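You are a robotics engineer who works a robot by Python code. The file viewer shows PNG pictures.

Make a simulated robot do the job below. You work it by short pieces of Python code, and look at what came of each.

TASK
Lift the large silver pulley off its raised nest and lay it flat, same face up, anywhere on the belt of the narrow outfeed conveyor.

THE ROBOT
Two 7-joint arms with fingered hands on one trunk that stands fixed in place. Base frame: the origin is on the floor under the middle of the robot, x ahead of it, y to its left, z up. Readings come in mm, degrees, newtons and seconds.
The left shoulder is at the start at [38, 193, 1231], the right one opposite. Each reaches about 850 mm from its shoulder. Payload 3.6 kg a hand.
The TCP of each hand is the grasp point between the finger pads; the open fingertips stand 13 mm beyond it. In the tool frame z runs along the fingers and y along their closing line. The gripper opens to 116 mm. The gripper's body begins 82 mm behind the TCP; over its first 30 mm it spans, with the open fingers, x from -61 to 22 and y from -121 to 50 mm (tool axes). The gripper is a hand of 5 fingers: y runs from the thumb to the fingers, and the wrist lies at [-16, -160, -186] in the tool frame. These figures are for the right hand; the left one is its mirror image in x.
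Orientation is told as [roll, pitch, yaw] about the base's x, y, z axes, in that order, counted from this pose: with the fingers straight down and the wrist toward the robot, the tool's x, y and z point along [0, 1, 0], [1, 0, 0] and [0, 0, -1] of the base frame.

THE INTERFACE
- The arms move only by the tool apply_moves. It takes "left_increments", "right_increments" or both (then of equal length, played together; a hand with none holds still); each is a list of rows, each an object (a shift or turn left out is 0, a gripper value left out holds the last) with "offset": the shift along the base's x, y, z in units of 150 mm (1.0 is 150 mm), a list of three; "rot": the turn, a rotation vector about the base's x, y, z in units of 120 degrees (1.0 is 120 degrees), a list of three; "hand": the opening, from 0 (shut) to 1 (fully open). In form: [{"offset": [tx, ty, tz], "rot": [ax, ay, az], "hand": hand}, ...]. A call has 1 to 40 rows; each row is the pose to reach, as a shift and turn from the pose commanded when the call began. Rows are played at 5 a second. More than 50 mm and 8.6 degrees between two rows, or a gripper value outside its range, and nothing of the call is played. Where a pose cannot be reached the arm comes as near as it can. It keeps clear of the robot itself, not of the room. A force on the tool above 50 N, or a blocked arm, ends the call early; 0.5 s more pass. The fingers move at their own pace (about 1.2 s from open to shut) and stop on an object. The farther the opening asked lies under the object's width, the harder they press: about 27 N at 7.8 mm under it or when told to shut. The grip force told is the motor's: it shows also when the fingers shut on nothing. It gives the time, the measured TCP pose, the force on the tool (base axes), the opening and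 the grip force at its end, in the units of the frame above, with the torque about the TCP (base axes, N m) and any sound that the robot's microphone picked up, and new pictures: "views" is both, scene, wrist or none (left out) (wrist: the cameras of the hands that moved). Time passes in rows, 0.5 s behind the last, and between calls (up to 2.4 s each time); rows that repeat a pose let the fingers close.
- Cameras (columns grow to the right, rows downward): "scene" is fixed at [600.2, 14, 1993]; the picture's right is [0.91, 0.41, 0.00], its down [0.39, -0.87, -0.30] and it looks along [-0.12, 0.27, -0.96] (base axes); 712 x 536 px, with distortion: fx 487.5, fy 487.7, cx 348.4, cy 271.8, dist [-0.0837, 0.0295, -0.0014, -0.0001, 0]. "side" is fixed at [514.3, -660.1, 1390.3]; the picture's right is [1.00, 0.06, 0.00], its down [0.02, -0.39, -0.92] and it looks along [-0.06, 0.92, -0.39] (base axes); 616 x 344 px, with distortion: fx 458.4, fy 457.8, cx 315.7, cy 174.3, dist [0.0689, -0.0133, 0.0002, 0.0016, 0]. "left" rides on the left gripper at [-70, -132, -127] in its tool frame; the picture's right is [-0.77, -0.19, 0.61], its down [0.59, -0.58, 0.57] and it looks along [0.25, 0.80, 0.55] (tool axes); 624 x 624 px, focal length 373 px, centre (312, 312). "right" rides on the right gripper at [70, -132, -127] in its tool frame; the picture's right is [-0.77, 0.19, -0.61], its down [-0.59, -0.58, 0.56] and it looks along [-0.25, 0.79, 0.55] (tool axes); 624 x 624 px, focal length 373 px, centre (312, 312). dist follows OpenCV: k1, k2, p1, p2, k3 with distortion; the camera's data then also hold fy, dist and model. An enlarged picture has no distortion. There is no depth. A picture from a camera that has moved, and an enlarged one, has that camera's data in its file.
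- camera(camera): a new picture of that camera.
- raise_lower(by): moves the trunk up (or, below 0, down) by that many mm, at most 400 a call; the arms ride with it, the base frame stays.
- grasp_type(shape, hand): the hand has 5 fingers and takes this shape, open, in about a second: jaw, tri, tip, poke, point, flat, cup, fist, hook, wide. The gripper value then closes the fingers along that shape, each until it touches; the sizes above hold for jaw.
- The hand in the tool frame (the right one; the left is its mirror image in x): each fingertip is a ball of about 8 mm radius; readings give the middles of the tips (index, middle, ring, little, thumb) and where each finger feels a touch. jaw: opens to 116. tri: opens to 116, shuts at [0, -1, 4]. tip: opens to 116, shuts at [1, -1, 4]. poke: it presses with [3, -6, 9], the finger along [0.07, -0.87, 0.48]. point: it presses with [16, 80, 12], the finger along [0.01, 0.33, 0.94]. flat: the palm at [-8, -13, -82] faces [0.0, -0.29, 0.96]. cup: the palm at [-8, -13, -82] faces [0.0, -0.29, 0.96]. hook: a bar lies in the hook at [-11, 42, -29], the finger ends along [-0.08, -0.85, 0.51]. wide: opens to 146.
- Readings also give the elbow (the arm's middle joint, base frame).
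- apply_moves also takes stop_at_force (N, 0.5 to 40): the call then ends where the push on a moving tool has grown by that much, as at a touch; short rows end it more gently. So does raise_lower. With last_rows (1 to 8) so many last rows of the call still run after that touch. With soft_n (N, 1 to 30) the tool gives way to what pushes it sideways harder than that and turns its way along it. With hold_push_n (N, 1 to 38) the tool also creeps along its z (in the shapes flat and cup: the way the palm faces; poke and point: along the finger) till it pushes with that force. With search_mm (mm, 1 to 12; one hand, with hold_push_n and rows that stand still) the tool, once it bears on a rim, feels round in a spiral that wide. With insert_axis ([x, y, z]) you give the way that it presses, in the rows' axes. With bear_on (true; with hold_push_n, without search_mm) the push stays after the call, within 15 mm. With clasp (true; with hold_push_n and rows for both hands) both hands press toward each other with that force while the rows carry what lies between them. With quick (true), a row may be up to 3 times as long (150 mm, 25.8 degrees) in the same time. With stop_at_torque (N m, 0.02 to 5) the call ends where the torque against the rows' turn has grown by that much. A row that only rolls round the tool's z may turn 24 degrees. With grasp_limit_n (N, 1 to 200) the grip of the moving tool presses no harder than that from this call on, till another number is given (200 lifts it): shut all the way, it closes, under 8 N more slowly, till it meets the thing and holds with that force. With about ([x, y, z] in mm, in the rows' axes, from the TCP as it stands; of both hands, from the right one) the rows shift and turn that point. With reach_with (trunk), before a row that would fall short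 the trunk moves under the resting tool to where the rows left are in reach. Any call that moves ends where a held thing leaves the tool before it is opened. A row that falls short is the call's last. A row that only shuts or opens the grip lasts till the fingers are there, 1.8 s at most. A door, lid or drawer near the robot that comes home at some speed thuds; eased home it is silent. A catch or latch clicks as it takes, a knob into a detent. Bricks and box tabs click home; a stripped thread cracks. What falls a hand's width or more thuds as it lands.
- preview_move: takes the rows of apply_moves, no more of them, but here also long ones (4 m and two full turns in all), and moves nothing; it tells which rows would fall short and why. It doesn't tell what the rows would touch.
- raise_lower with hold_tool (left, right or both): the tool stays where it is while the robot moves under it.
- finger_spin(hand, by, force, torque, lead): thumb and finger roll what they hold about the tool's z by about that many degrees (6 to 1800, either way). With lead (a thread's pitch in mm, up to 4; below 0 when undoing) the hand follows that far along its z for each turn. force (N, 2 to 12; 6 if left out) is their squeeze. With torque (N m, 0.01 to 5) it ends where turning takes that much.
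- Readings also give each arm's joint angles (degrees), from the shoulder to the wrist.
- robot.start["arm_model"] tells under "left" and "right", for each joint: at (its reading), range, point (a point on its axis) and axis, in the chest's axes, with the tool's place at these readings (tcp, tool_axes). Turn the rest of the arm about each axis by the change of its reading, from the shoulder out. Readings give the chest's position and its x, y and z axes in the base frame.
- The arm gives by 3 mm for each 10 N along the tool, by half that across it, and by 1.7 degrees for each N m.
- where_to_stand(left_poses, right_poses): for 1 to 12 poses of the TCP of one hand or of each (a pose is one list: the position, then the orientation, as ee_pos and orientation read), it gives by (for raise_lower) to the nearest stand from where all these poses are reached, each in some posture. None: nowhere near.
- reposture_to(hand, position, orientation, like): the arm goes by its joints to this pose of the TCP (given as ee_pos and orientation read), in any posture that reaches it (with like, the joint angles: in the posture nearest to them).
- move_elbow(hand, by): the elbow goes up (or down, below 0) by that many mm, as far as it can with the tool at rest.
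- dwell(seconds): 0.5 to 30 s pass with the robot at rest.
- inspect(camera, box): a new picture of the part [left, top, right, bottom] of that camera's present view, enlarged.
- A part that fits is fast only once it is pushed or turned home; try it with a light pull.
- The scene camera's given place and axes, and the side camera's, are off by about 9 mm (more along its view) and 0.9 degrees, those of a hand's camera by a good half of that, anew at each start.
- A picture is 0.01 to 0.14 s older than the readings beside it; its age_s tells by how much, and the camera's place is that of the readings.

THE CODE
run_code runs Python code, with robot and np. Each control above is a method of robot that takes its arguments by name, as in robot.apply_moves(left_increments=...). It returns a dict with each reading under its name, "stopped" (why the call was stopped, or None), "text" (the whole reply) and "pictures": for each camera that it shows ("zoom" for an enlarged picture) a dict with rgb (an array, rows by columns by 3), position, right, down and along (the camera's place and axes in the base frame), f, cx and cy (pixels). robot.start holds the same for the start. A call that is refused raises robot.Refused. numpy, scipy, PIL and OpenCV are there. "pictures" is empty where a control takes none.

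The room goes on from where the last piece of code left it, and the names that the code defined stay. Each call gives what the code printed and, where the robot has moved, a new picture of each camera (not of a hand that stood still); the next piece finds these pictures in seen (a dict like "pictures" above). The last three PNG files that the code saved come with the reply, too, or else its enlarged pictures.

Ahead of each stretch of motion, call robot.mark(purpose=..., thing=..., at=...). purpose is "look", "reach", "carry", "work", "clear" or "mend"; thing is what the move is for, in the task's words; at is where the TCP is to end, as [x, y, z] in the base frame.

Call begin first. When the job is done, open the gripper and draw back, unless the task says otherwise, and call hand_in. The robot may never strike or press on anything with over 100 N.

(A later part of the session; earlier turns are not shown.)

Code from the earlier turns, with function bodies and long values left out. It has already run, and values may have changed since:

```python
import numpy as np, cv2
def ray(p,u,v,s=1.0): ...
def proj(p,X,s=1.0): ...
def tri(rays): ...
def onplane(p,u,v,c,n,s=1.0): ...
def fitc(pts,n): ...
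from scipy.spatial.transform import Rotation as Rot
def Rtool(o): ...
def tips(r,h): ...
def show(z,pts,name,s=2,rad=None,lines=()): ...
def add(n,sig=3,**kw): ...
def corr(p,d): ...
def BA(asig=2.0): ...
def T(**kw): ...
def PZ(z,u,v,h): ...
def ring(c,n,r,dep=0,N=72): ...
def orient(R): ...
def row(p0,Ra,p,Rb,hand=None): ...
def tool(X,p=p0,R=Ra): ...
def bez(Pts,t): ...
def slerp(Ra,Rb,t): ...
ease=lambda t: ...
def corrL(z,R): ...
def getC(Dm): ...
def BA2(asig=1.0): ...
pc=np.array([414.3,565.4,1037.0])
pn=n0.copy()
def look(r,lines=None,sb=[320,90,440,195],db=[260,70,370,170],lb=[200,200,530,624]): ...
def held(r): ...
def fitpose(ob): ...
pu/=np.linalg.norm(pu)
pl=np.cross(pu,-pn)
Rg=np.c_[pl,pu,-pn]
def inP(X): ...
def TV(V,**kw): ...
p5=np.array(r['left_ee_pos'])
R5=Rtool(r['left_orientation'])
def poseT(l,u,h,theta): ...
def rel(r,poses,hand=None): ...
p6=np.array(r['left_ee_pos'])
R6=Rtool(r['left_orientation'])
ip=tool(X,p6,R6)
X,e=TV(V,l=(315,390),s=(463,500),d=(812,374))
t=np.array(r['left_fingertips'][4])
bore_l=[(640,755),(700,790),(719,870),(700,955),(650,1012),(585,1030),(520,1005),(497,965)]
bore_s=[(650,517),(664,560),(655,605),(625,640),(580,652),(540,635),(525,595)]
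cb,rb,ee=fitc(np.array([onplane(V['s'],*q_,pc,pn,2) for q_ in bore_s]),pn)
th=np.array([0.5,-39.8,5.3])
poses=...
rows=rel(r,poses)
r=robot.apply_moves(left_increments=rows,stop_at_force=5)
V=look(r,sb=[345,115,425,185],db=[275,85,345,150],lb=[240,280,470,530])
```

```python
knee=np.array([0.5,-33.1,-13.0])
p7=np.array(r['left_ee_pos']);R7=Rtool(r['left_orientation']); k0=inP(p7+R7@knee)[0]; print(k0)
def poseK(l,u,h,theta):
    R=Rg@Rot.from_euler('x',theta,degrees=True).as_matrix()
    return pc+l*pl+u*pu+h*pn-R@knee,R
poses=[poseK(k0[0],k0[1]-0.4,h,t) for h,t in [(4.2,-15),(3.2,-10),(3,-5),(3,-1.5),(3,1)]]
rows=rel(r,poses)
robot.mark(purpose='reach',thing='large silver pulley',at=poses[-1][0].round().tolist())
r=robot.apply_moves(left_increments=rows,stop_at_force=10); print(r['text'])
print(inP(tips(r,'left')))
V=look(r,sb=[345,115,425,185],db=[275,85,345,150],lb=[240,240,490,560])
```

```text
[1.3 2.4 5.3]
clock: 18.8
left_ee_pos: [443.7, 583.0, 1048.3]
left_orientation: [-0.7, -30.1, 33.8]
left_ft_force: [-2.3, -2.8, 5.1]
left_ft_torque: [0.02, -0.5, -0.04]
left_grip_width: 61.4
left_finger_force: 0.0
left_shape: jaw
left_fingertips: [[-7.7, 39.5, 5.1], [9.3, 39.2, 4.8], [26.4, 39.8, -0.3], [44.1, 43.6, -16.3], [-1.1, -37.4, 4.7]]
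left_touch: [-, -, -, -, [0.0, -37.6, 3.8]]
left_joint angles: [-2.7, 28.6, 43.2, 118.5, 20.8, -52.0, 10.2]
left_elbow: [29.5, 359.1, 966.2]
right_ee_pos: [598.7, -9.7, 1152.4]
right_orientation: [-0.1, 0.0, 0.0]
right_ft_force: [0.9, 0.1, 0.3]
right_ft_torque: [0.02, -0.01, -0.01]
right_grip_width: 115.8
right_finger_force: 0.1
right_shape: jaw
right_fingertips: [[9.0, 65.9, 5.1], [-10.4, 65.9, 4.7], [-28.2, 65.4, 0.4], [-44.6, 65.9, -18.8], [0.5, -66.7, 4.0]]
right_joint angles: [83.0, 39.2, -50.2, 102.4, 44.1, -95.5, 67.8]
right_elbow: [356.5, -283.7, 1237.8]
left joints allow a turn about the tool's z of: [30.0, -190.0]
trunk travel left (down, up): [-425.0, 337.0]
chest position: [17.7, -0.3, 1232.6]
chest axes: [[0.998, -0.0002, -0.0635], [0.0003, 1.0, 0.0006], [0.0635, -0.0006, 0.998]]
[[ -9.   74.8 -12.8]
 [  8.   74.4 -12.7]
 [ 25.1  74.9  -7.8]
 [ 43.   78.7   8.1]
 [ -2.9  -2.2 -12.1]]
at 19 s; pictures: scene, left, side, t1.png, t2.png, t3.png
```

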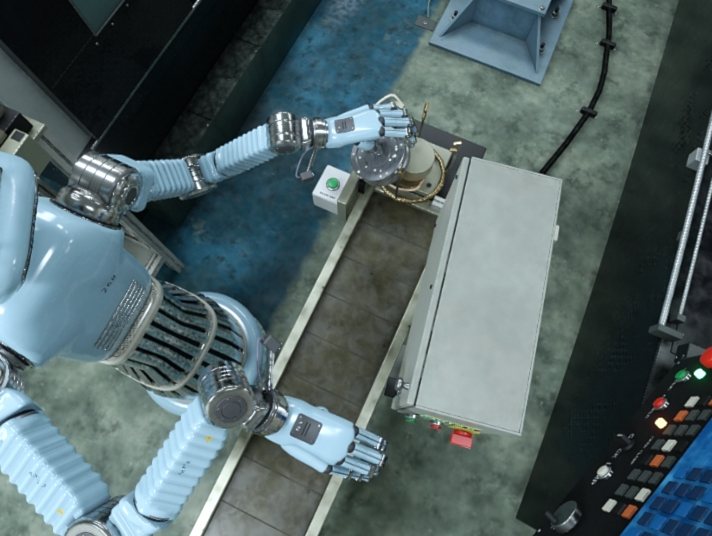

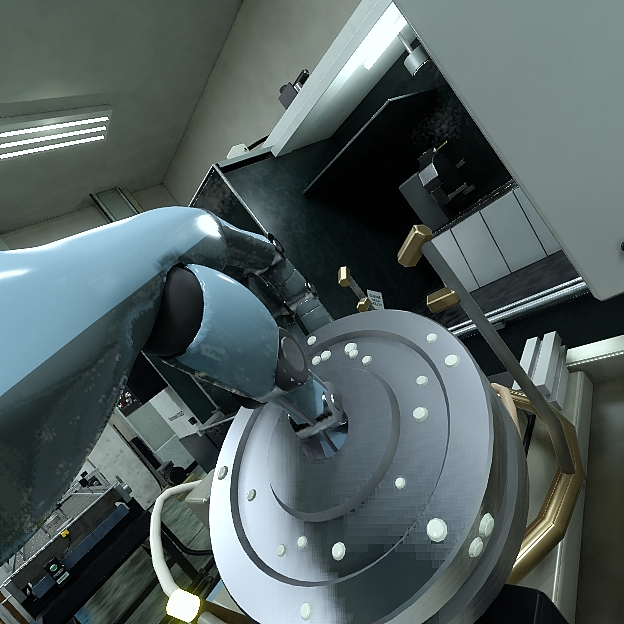

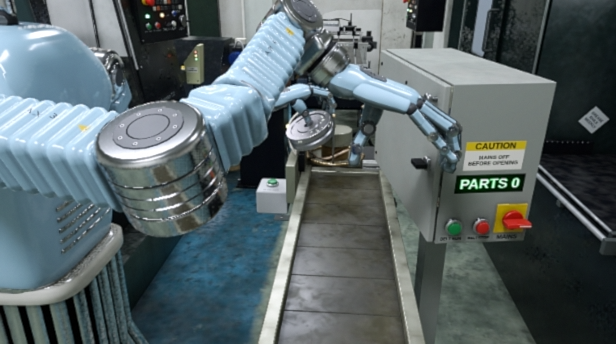

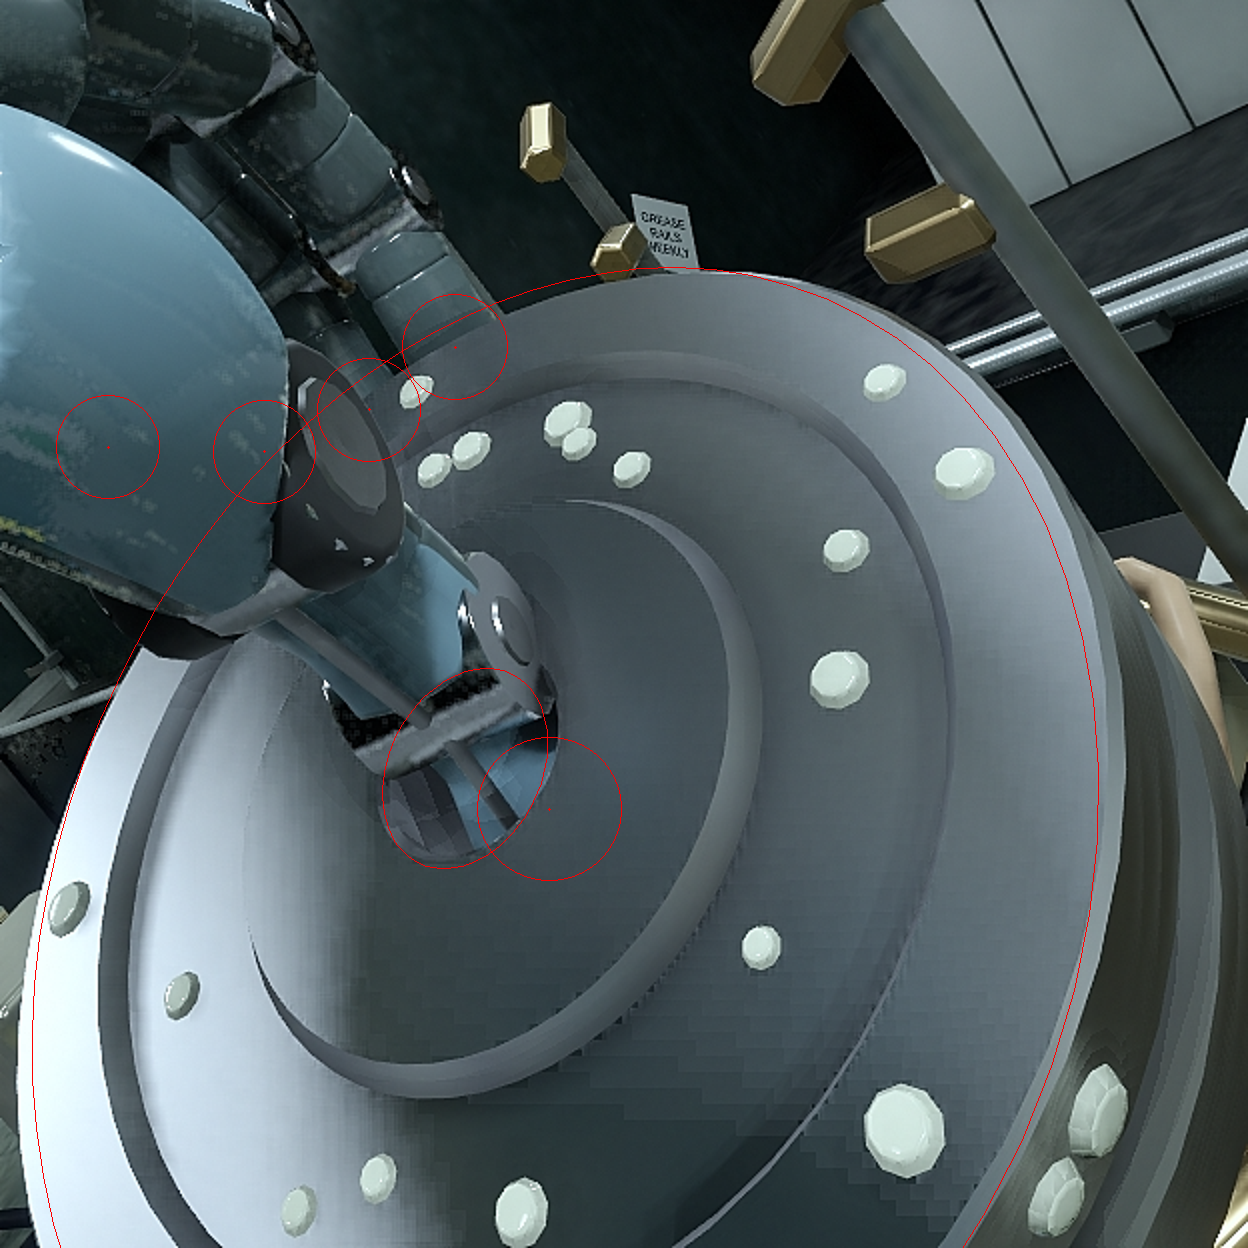

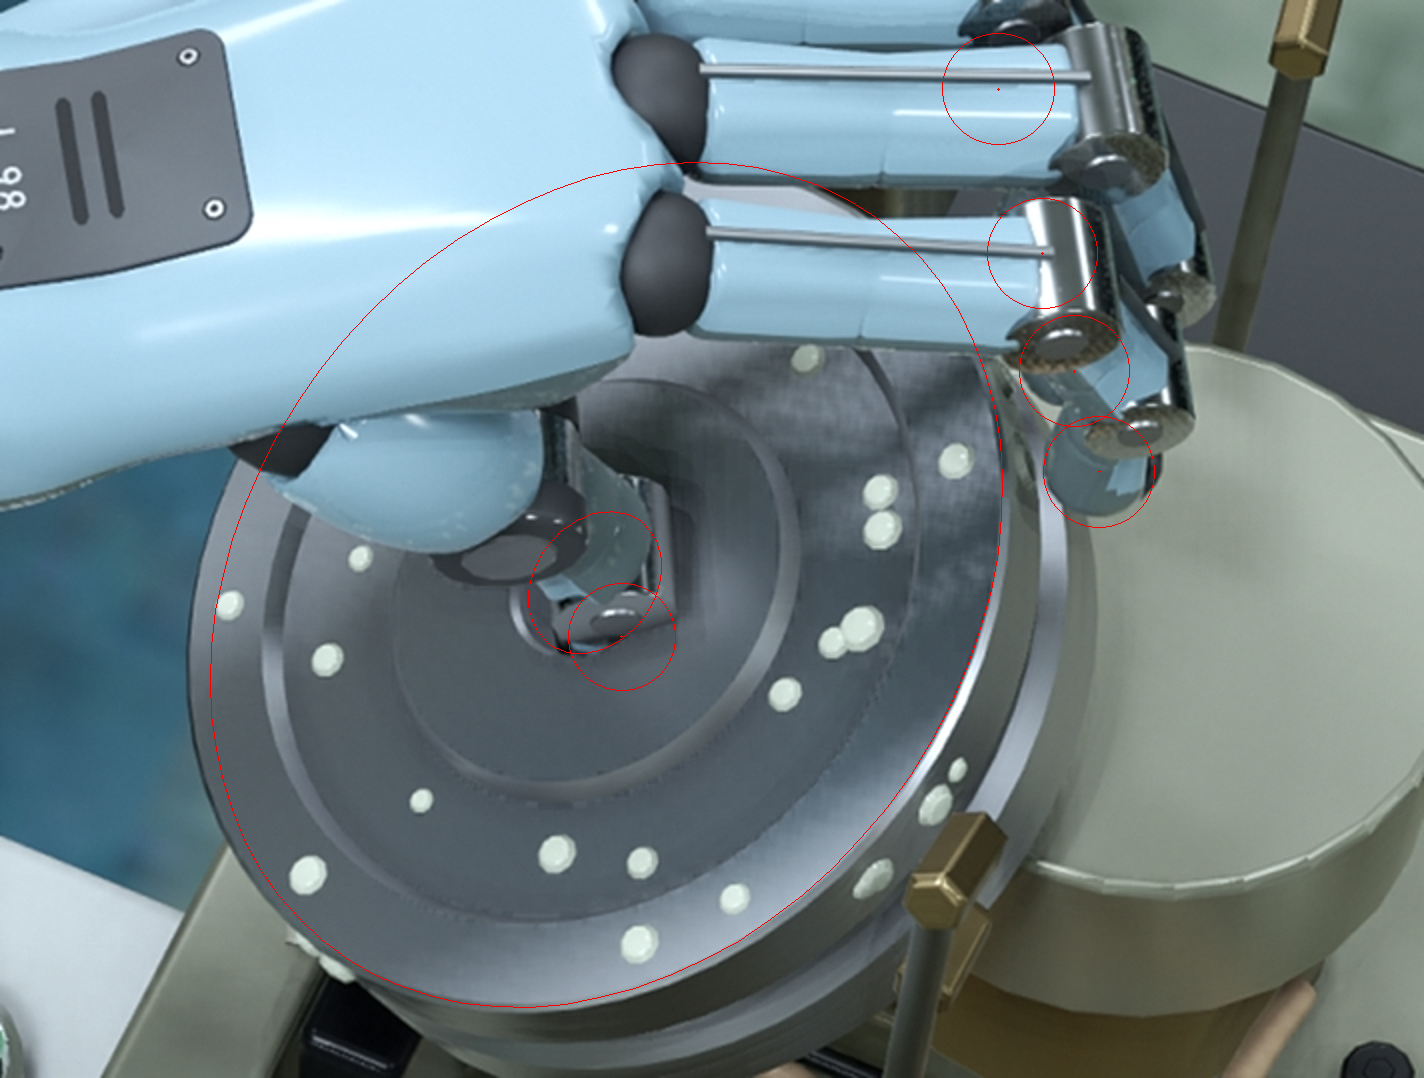

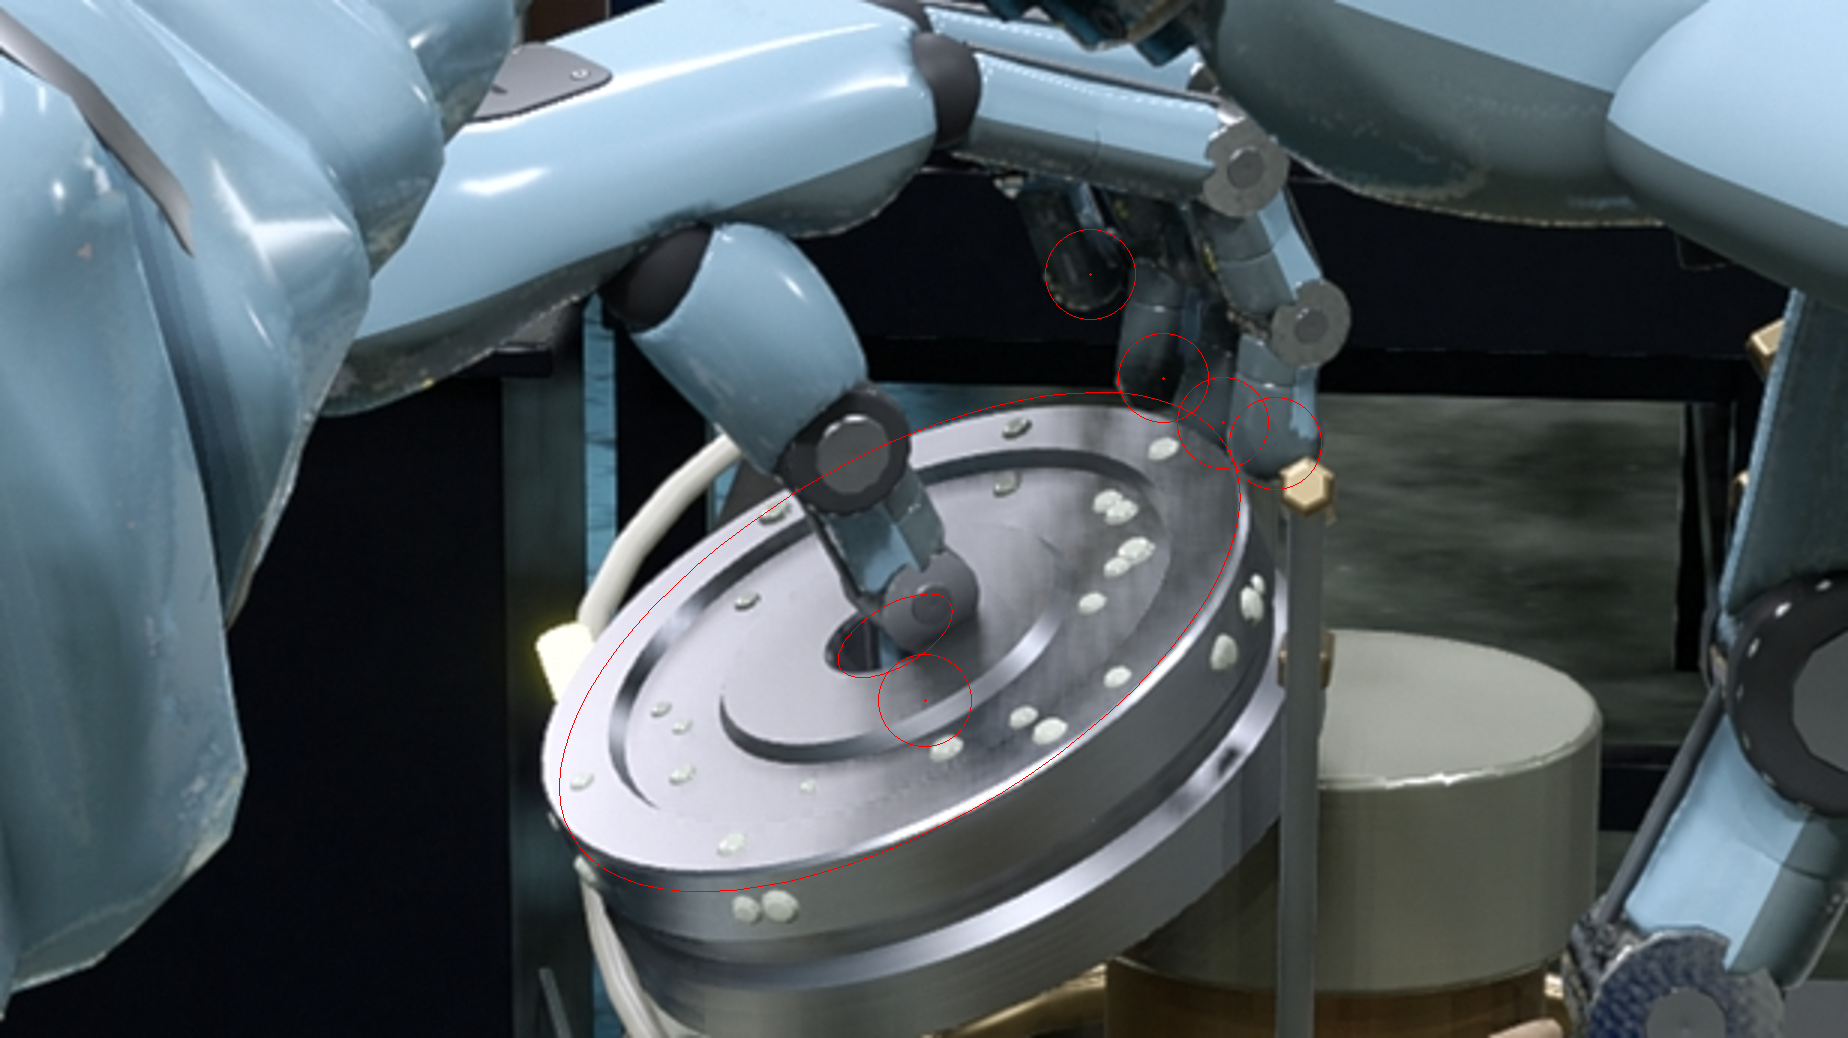

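```python
ob=[(V['s'],2,dict(A=(230,605),B=(308,874),C=(639,944),D=(734,898),K=(557,854),L=(642,862),M=(785,693),N=(832,642),O=(862,628),P=(882,529),Q=(880,492),J=(421,800),I=(327,659),H=(360,558),E=(955,460))),
    (V['l'],2,dict(B=(904,1130),C=(964,473),D=(884,382),E=(416,391),J=(761,946),K=(839,679),L=(846,550),M=(631,468),N=(578,442),O=(567,422),P=(471,450),Q=(434,469),I=(521,1212),H=(378,1177),G=(298,1211))),
    (V['d'],3,dict(E=(1163,447),F=(1016,427),B=(733,845),C=(1049,730),D=(1118,677),M=(1092,602),A=(582,780),I=(682,774)))]
c2,n2,Rp2,e=fitpose(ob); print(c2,n2,np.degrees(np.arccos(n2[2])),Rot.from_matrix(Rp2).as_rotvec(degrees=True),e)
print((tips(r,'left')-c2)@Rp2@np.c_[pl,pu,pn])
robot.mark(purpose='reach',thing='large silver pulley',at=np.round(r['left_ee_pos']).tolist())
r=robot.apply_moves(left_increments=[{'hand':0.0}]); print(r['text'])
V=look(r,lines=[(ring(c2,n2,65.6),'red')],sb=[345,115,425,185],db=[275,85,345,150],lb=[200,240,540,624])
```

```text
[ 414.14885797  561.80738581 1039.12041811] [-0.3613967  -0.26461689  0.89407512] 26.610121665859804 [-2.00988788  3.24451293  2.39779607] 3.7890621663839132
[[ -9.09322152  76.10286739 -10.51132954]
 [  7.90900003  76.31162309 -10.75807545]
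 [ 25.14276188  77.13217621  -6.16415063]
 [ 43.24133287  80.50715503   9.48133581]
 [ -0.2558354   -0.44032924 -15.02460517]]
clock: 19.7
left_ee_pos: [442.0, 582.6, 1048.4]
left_orientation: [-0.7, -29.9, 33.8]
left_ft_force: [-5.4, -4.5, 3.1]
left_mean force: [-3.76, -3.33, 4.03]
left_ft_torque: [-0.07, -0.3, -0.12]
left_grip_width: 56.6
left_finger_force: 5.0
left_shape: jaw
left_fingertips: [[-9.7, 36.2, 5.4], [10.3, 35.2, 4.4], [26.8, 30.3, -0.3], [44.1, 32.7, -17.7], [-0.9, -36.0, 5.8]]
left_touch: [[-7.6, 29.1, 3.9], [9.1, 29.0, 4.8], [25.2, 24.4, -0.3], -, [-1.0, -34.6, 1.1]]
left_joint angles: [-2.8, 28.6, 43.2, 118.5, 21.0, -52.2, 10.2]
left_elbow: [26.8, 361.1, 963.5]
right_ee_pos: [598.4, -9.2, 1152.7]
right_orientation: [-0.1, 0.0, 0.1]
right_ft_force: [-0.8, -1.0, 0.3]
right_mean force: [0.25, 0.01, 0.12]
right_ft_torque: [-0.02, 0.0, 0.02]
right_grip_width: 115.8
right_finger_force: 0.1
right_shape: jaw
right_fingertips: [[9.0, 65.9, 5.1], [-10.4, 65.9, 4.7], [-28.2, 65.4, 0.4], [-44.6, 65.9, -18.8], [0.5, -66.7, 4.0]]
right_joint angles: [83.0, 39.2, -50.2, 102.4, 44.1, -95.5, 67.8]
right_elbow: [356.5, -283.7, 1237.8]
left joints allow a turn about the tool's z of: [30.0, -190.0]
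trunk travel left (down, up): [-425.0, 337.0]
chest position: [18.8, -0.7, 1232.0]
chest axes: [[0.998, 0.0004, -0.0633], [-0.0004, 1.0, 0.0006], [0.0633, -0.0005, 0.998]]
at 20 s; pictures: scene, left, side, t1.png, t2.png, t3.png
```

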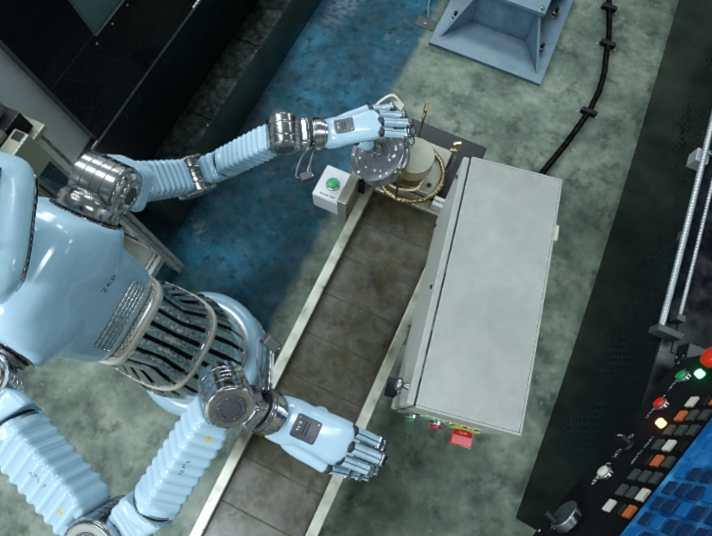

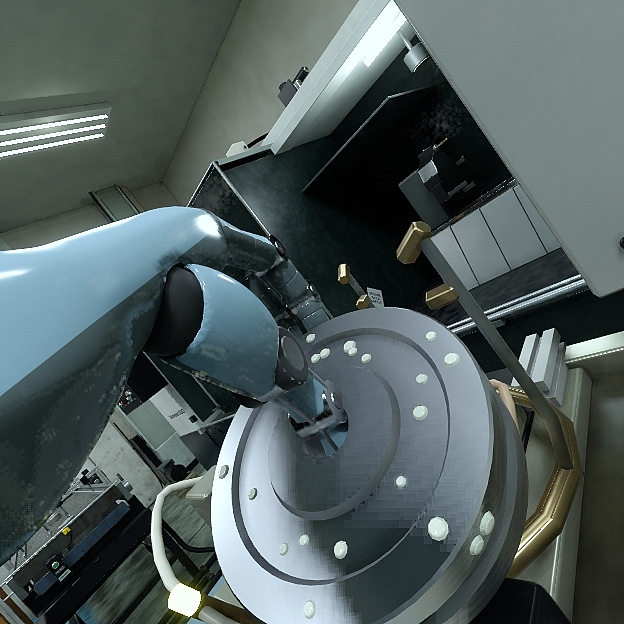

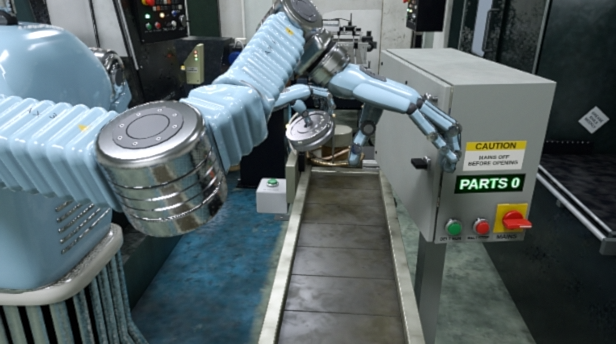

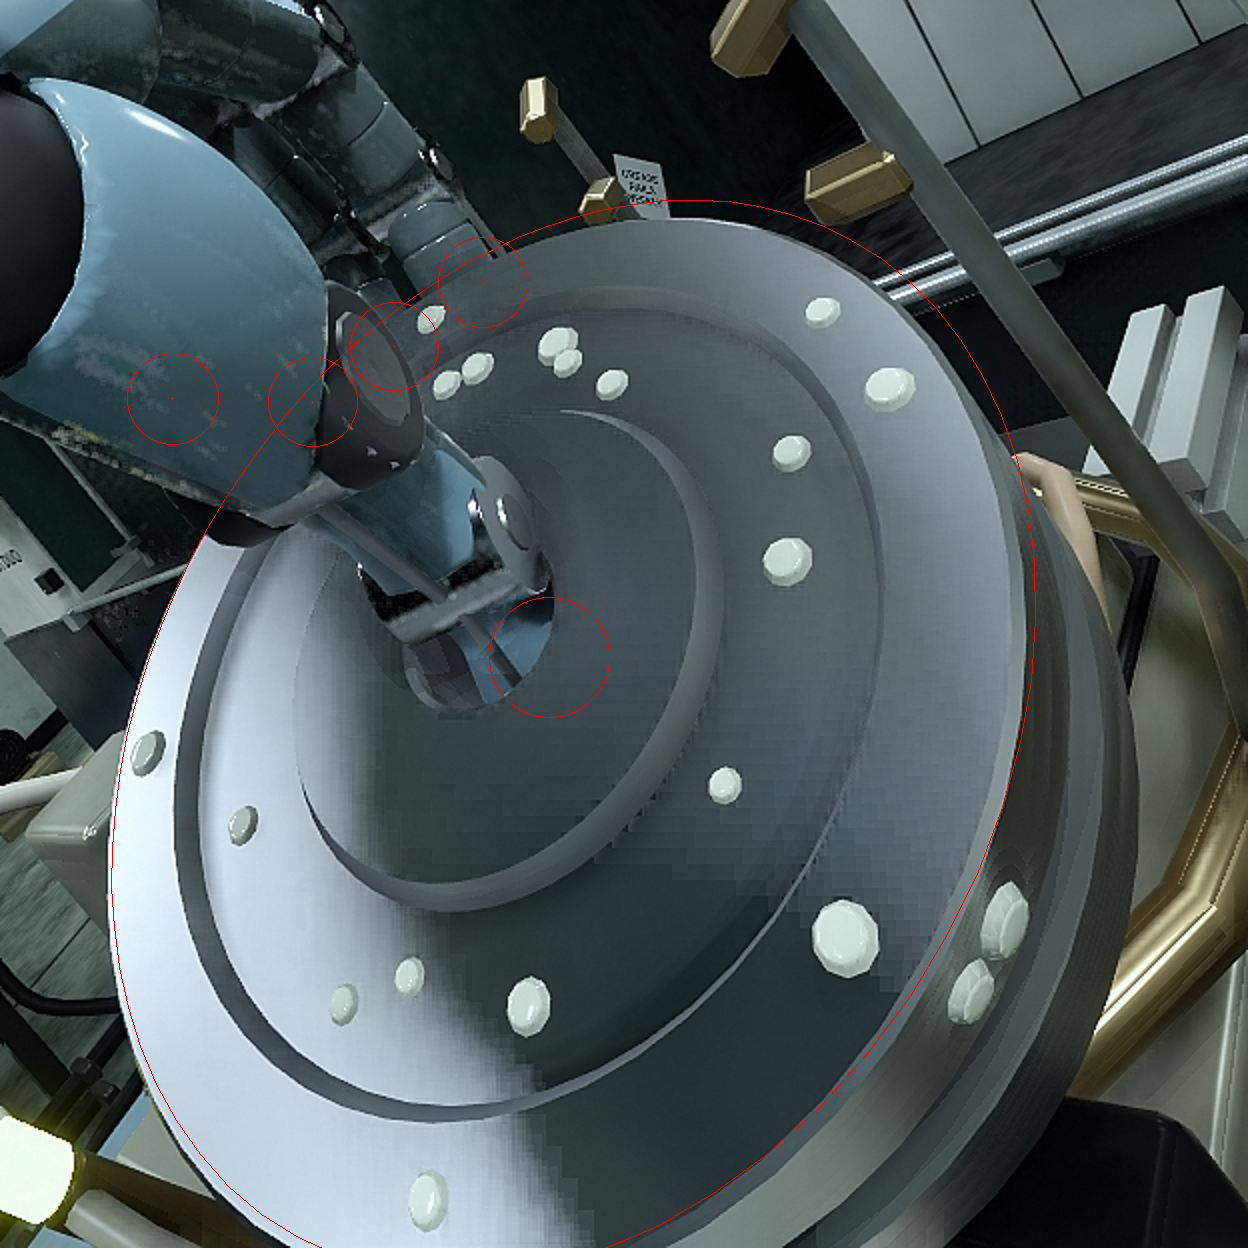

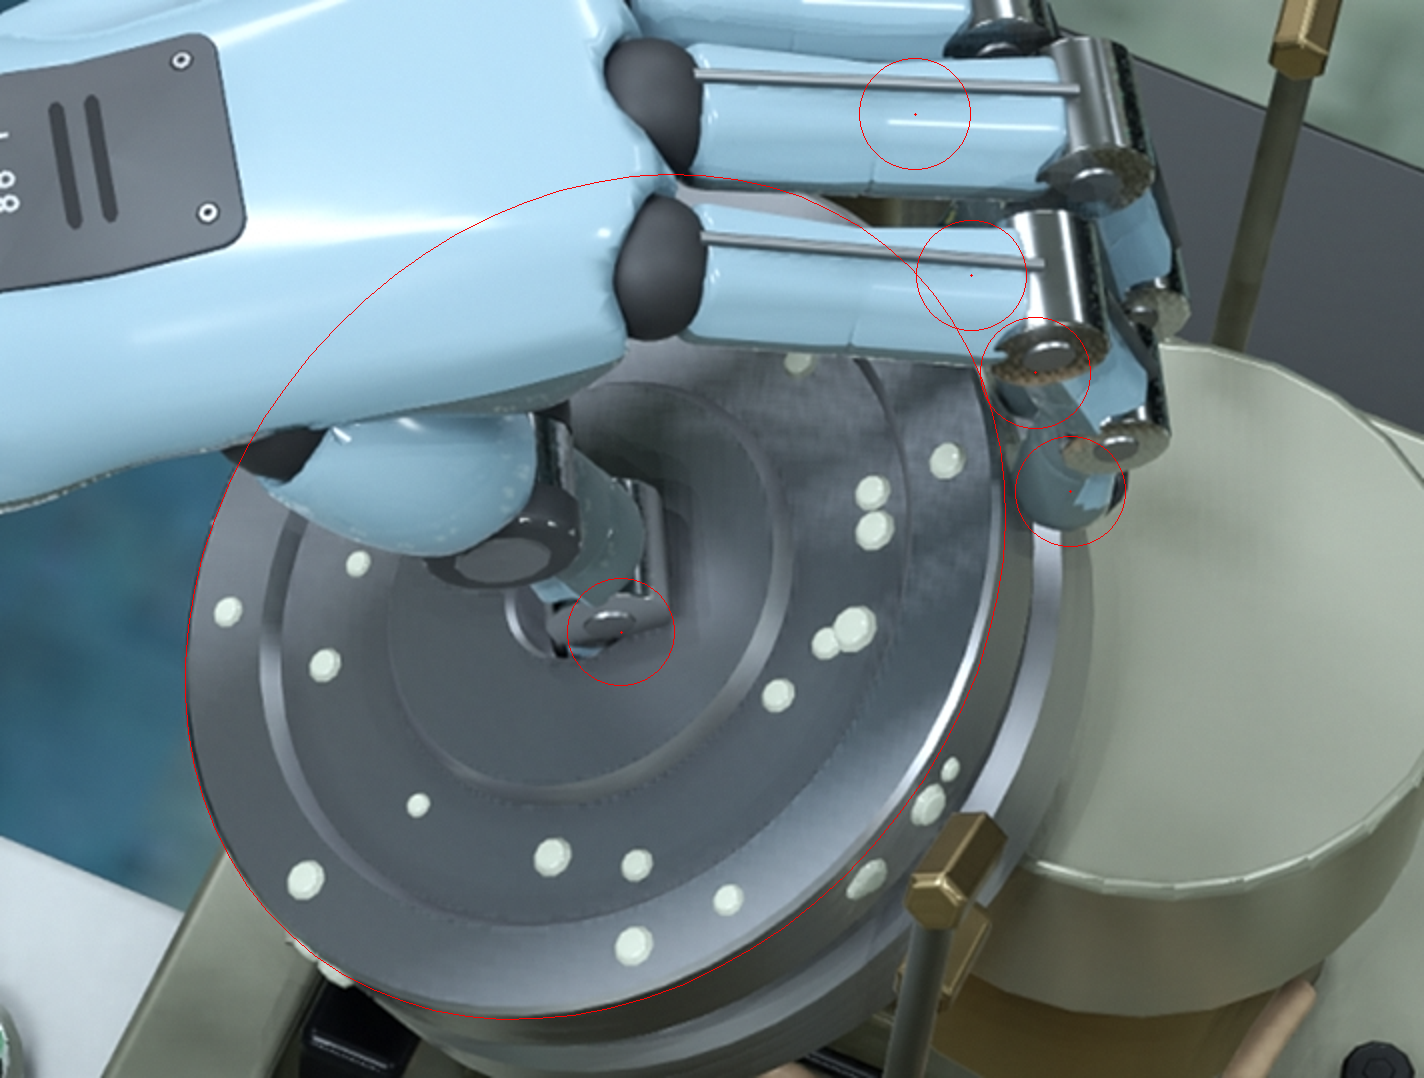

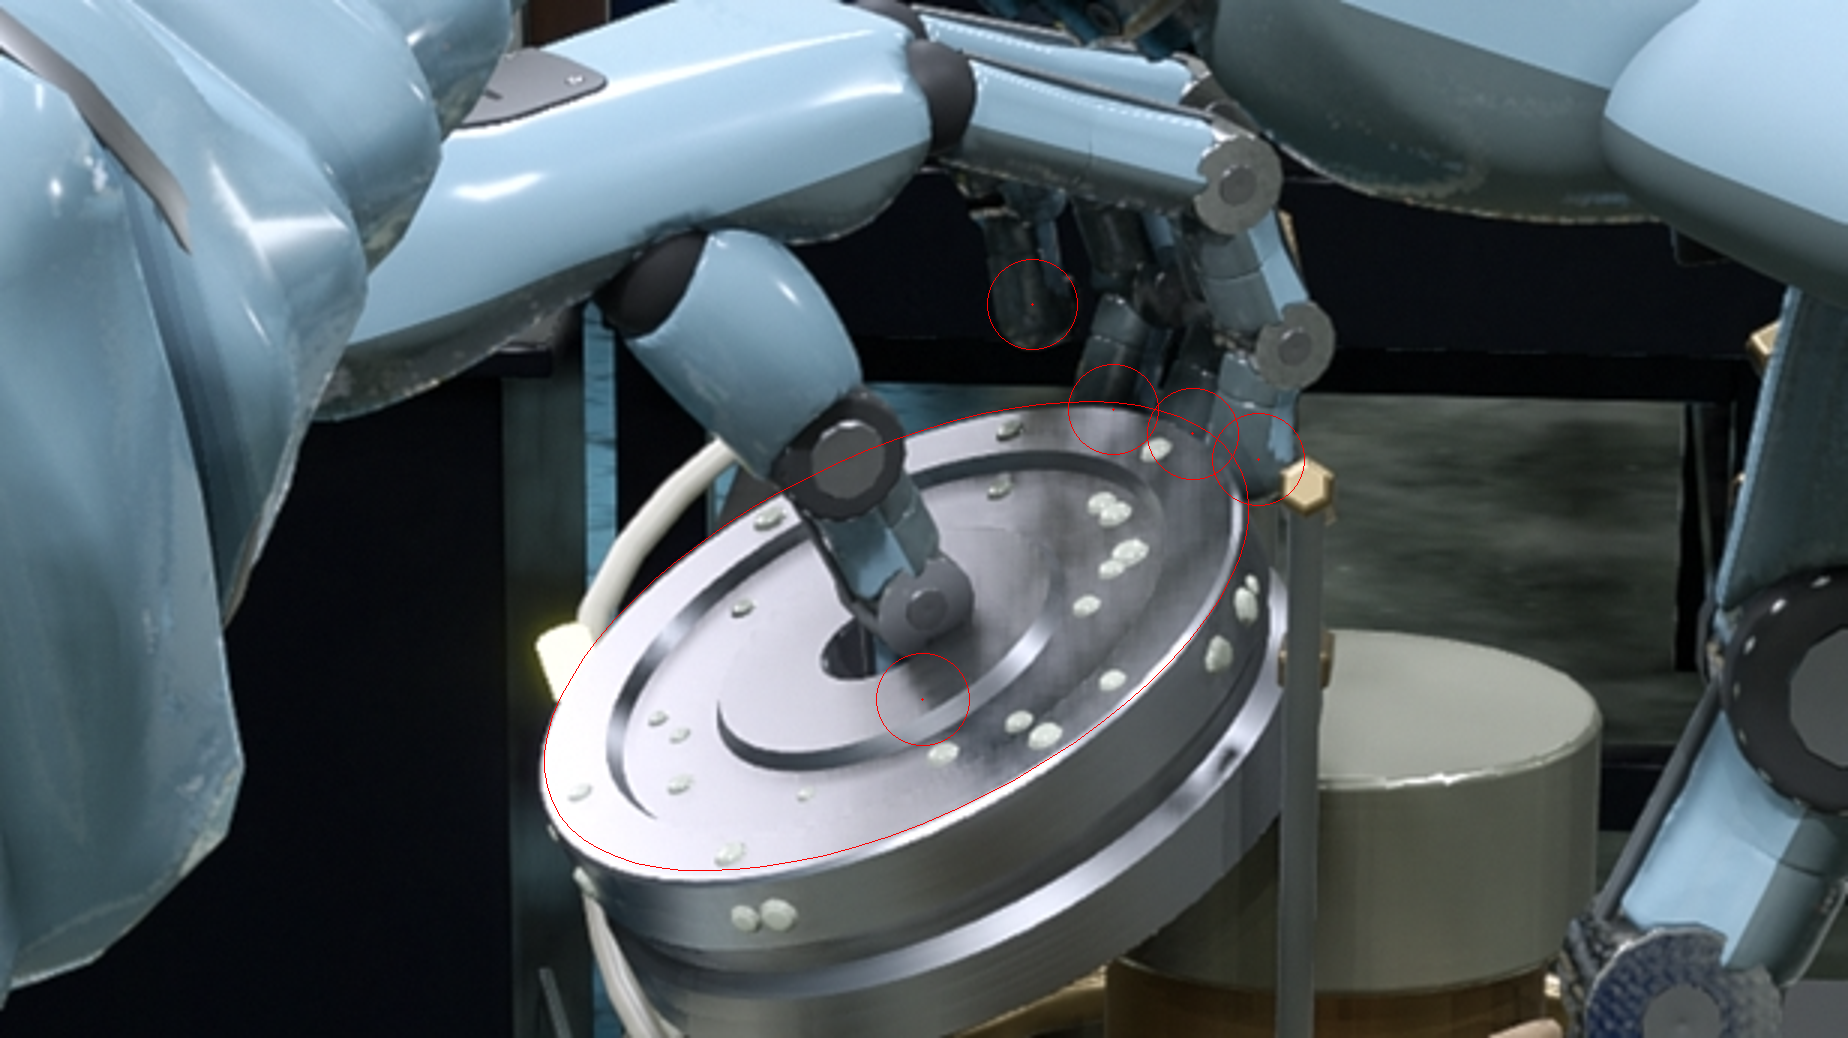

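```python
r=robot.dwell(seconds=0.6)
def brief(r): print({k[5:]:r[k] for k in r if k.startswith('left_') and k[5:] in('ee_pos','orientation','ft_force','mean force','ft_torque','grip_width','finger_force','fingertips','touch','elbow','joint angles')},r['stopped'],r['clock'])
brief(r)
```

```text
{'ee_pos': [442.0, 582.6, 1048.4], 'orientation': [-0.7, -29.9, 33.8], 'ft_force': [-5.0, -4.1, 3.3], 'mean force': [-4.87, -4.22, 2.94], 'ft_torque': [-0.06, -0.34, -0.1], 'grip_width': 56.6, 'finger_force': 4.8, 'fingertips': [[-9.7, 36.2, 5.4], [10.3, 35.2, 4.4], [26.8, 30.3, -0.3], [44.1, 32.7, -17.7], [-0.9, -36.0, 5.8]], 'touch': [[-7.7, 28.9, 3.9], [8.7, 28.8, 4.3], [24.9, 24.4, 0.4], None, [-1.7, -34.7, 1.4]], 'joint angles': [-2.8, 28.7, 43.2, 118.5, 21.0, -52.2, 10.2], 'elbow': [27.9, 360.6, 967.0]} None 20.3
at 20 s; pictures: scene, side
```

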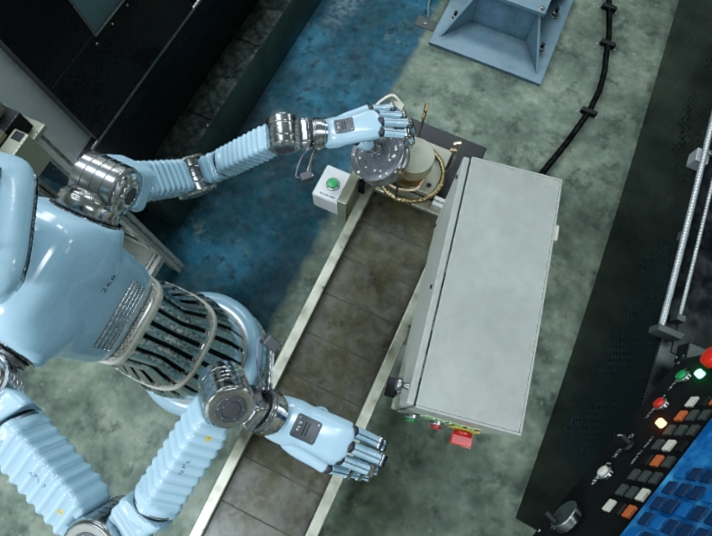

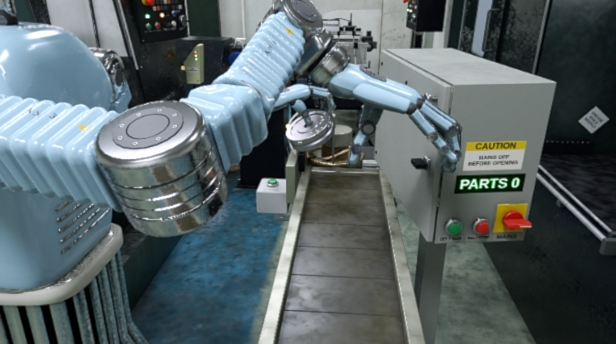

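```python
robot.mark(purpose='reach',thing='large silver pulley',at=np.round(r['left_ee_pos']).tolist())
r=robot.apply_moves(left_increments=[{'hand':0.3}],grasp_limit_n=200); print(r['text'])
```

```text
clock: 22.3
left_ee_pos: [439.3, 580.9, 1047.2]
left_orientation: [-1.6, -30.9, 34.0]
left_ft_force: [-2.6, -1.6, 0.1]
left_mean force: [-2.93, -1.08, 0.82]
left_ft_torque: [0.08, -0.32, -0.06]
left_grip_width: 55.8
left_finger_force: 17.9
left_shape: jaw
left_fingertips: [[-9.2, 34.6, 5.2], [10.3, 35.2, 4.4], [27.3, 29.6, -0.1], [44.1, 32.7, -17.7], [0.0, -35.9, 6.3]]
left_touch: [[-7.9, 29.6, 5.3], [9.3, 29.0, 4.7], [24.1, 24.7, -0.3], -, [-1.0, -31.3, -1.7]]
left_joint angles: [-3.5, 27.9, 43.6, 118.8, 21.8, -50.6, 10.2]
left_elbow: [24.9, 355.9, 964.6]
right_ee_pos: [598.2, -9.0, 1152.6]
right_orientation: [-0.1, 0.0, 0.0]
right_ft_force: [0.2, 0.3, -0.6]
right_mean force: [0.0, -0.06, -0.08]
right_ft_torque: [0.0, -0.01, 0.0]
right_grip_width: 115.8
right_finger_force: 0.2
right_shape: jaw
right_fingertips: [[9.0, 65.9, 5.1], [-10.4, 65.9, 4.7], [-28.2, 65.4, 0.4], [-44.6, 65.9, -18.8], [0.5, -66.7, 4.0]]
right_joint angles: [83.0, 39.3, -50.2, 102.4, 44.1, -95.5, 67.8]
right_elbow: [356.5, -283.7, 1237.8]
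left joints allow a turn about the tool's z of: [30.0, -200.0]
trunk travel left (down, up): [-425.0, 337.0]
chest position: [20.3, -0.9, 1232.4]
chest axes: [[0.998, -0.0001, -0.0637], [0.0, 1.0, -0.0001], [0.0637, 0.0001, 0.998]]
at 22 s; pictures: scene, side
```

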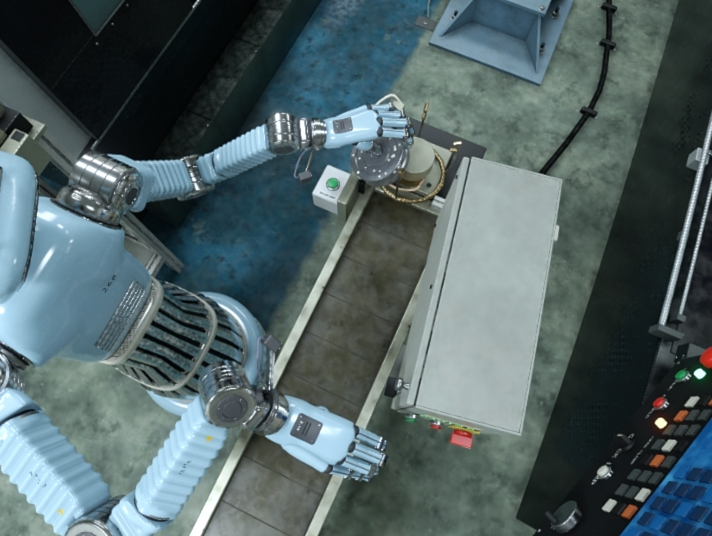

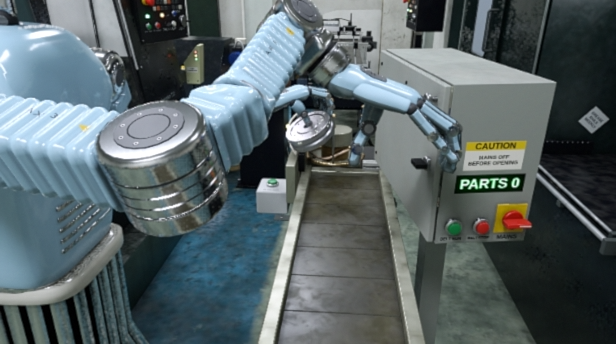

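```python
LB=[200,240,540,624]
V=look(r,lines=[(ring(c2,n2,65.6),'red')],sb=[345,115,425,185],db=[275,85,345,150],lb=LB)
ref=V['l']['rgb'].copy(); rref=r
```

```text
at 22 s; pictures: t1.png, t2.png, t3.png
```

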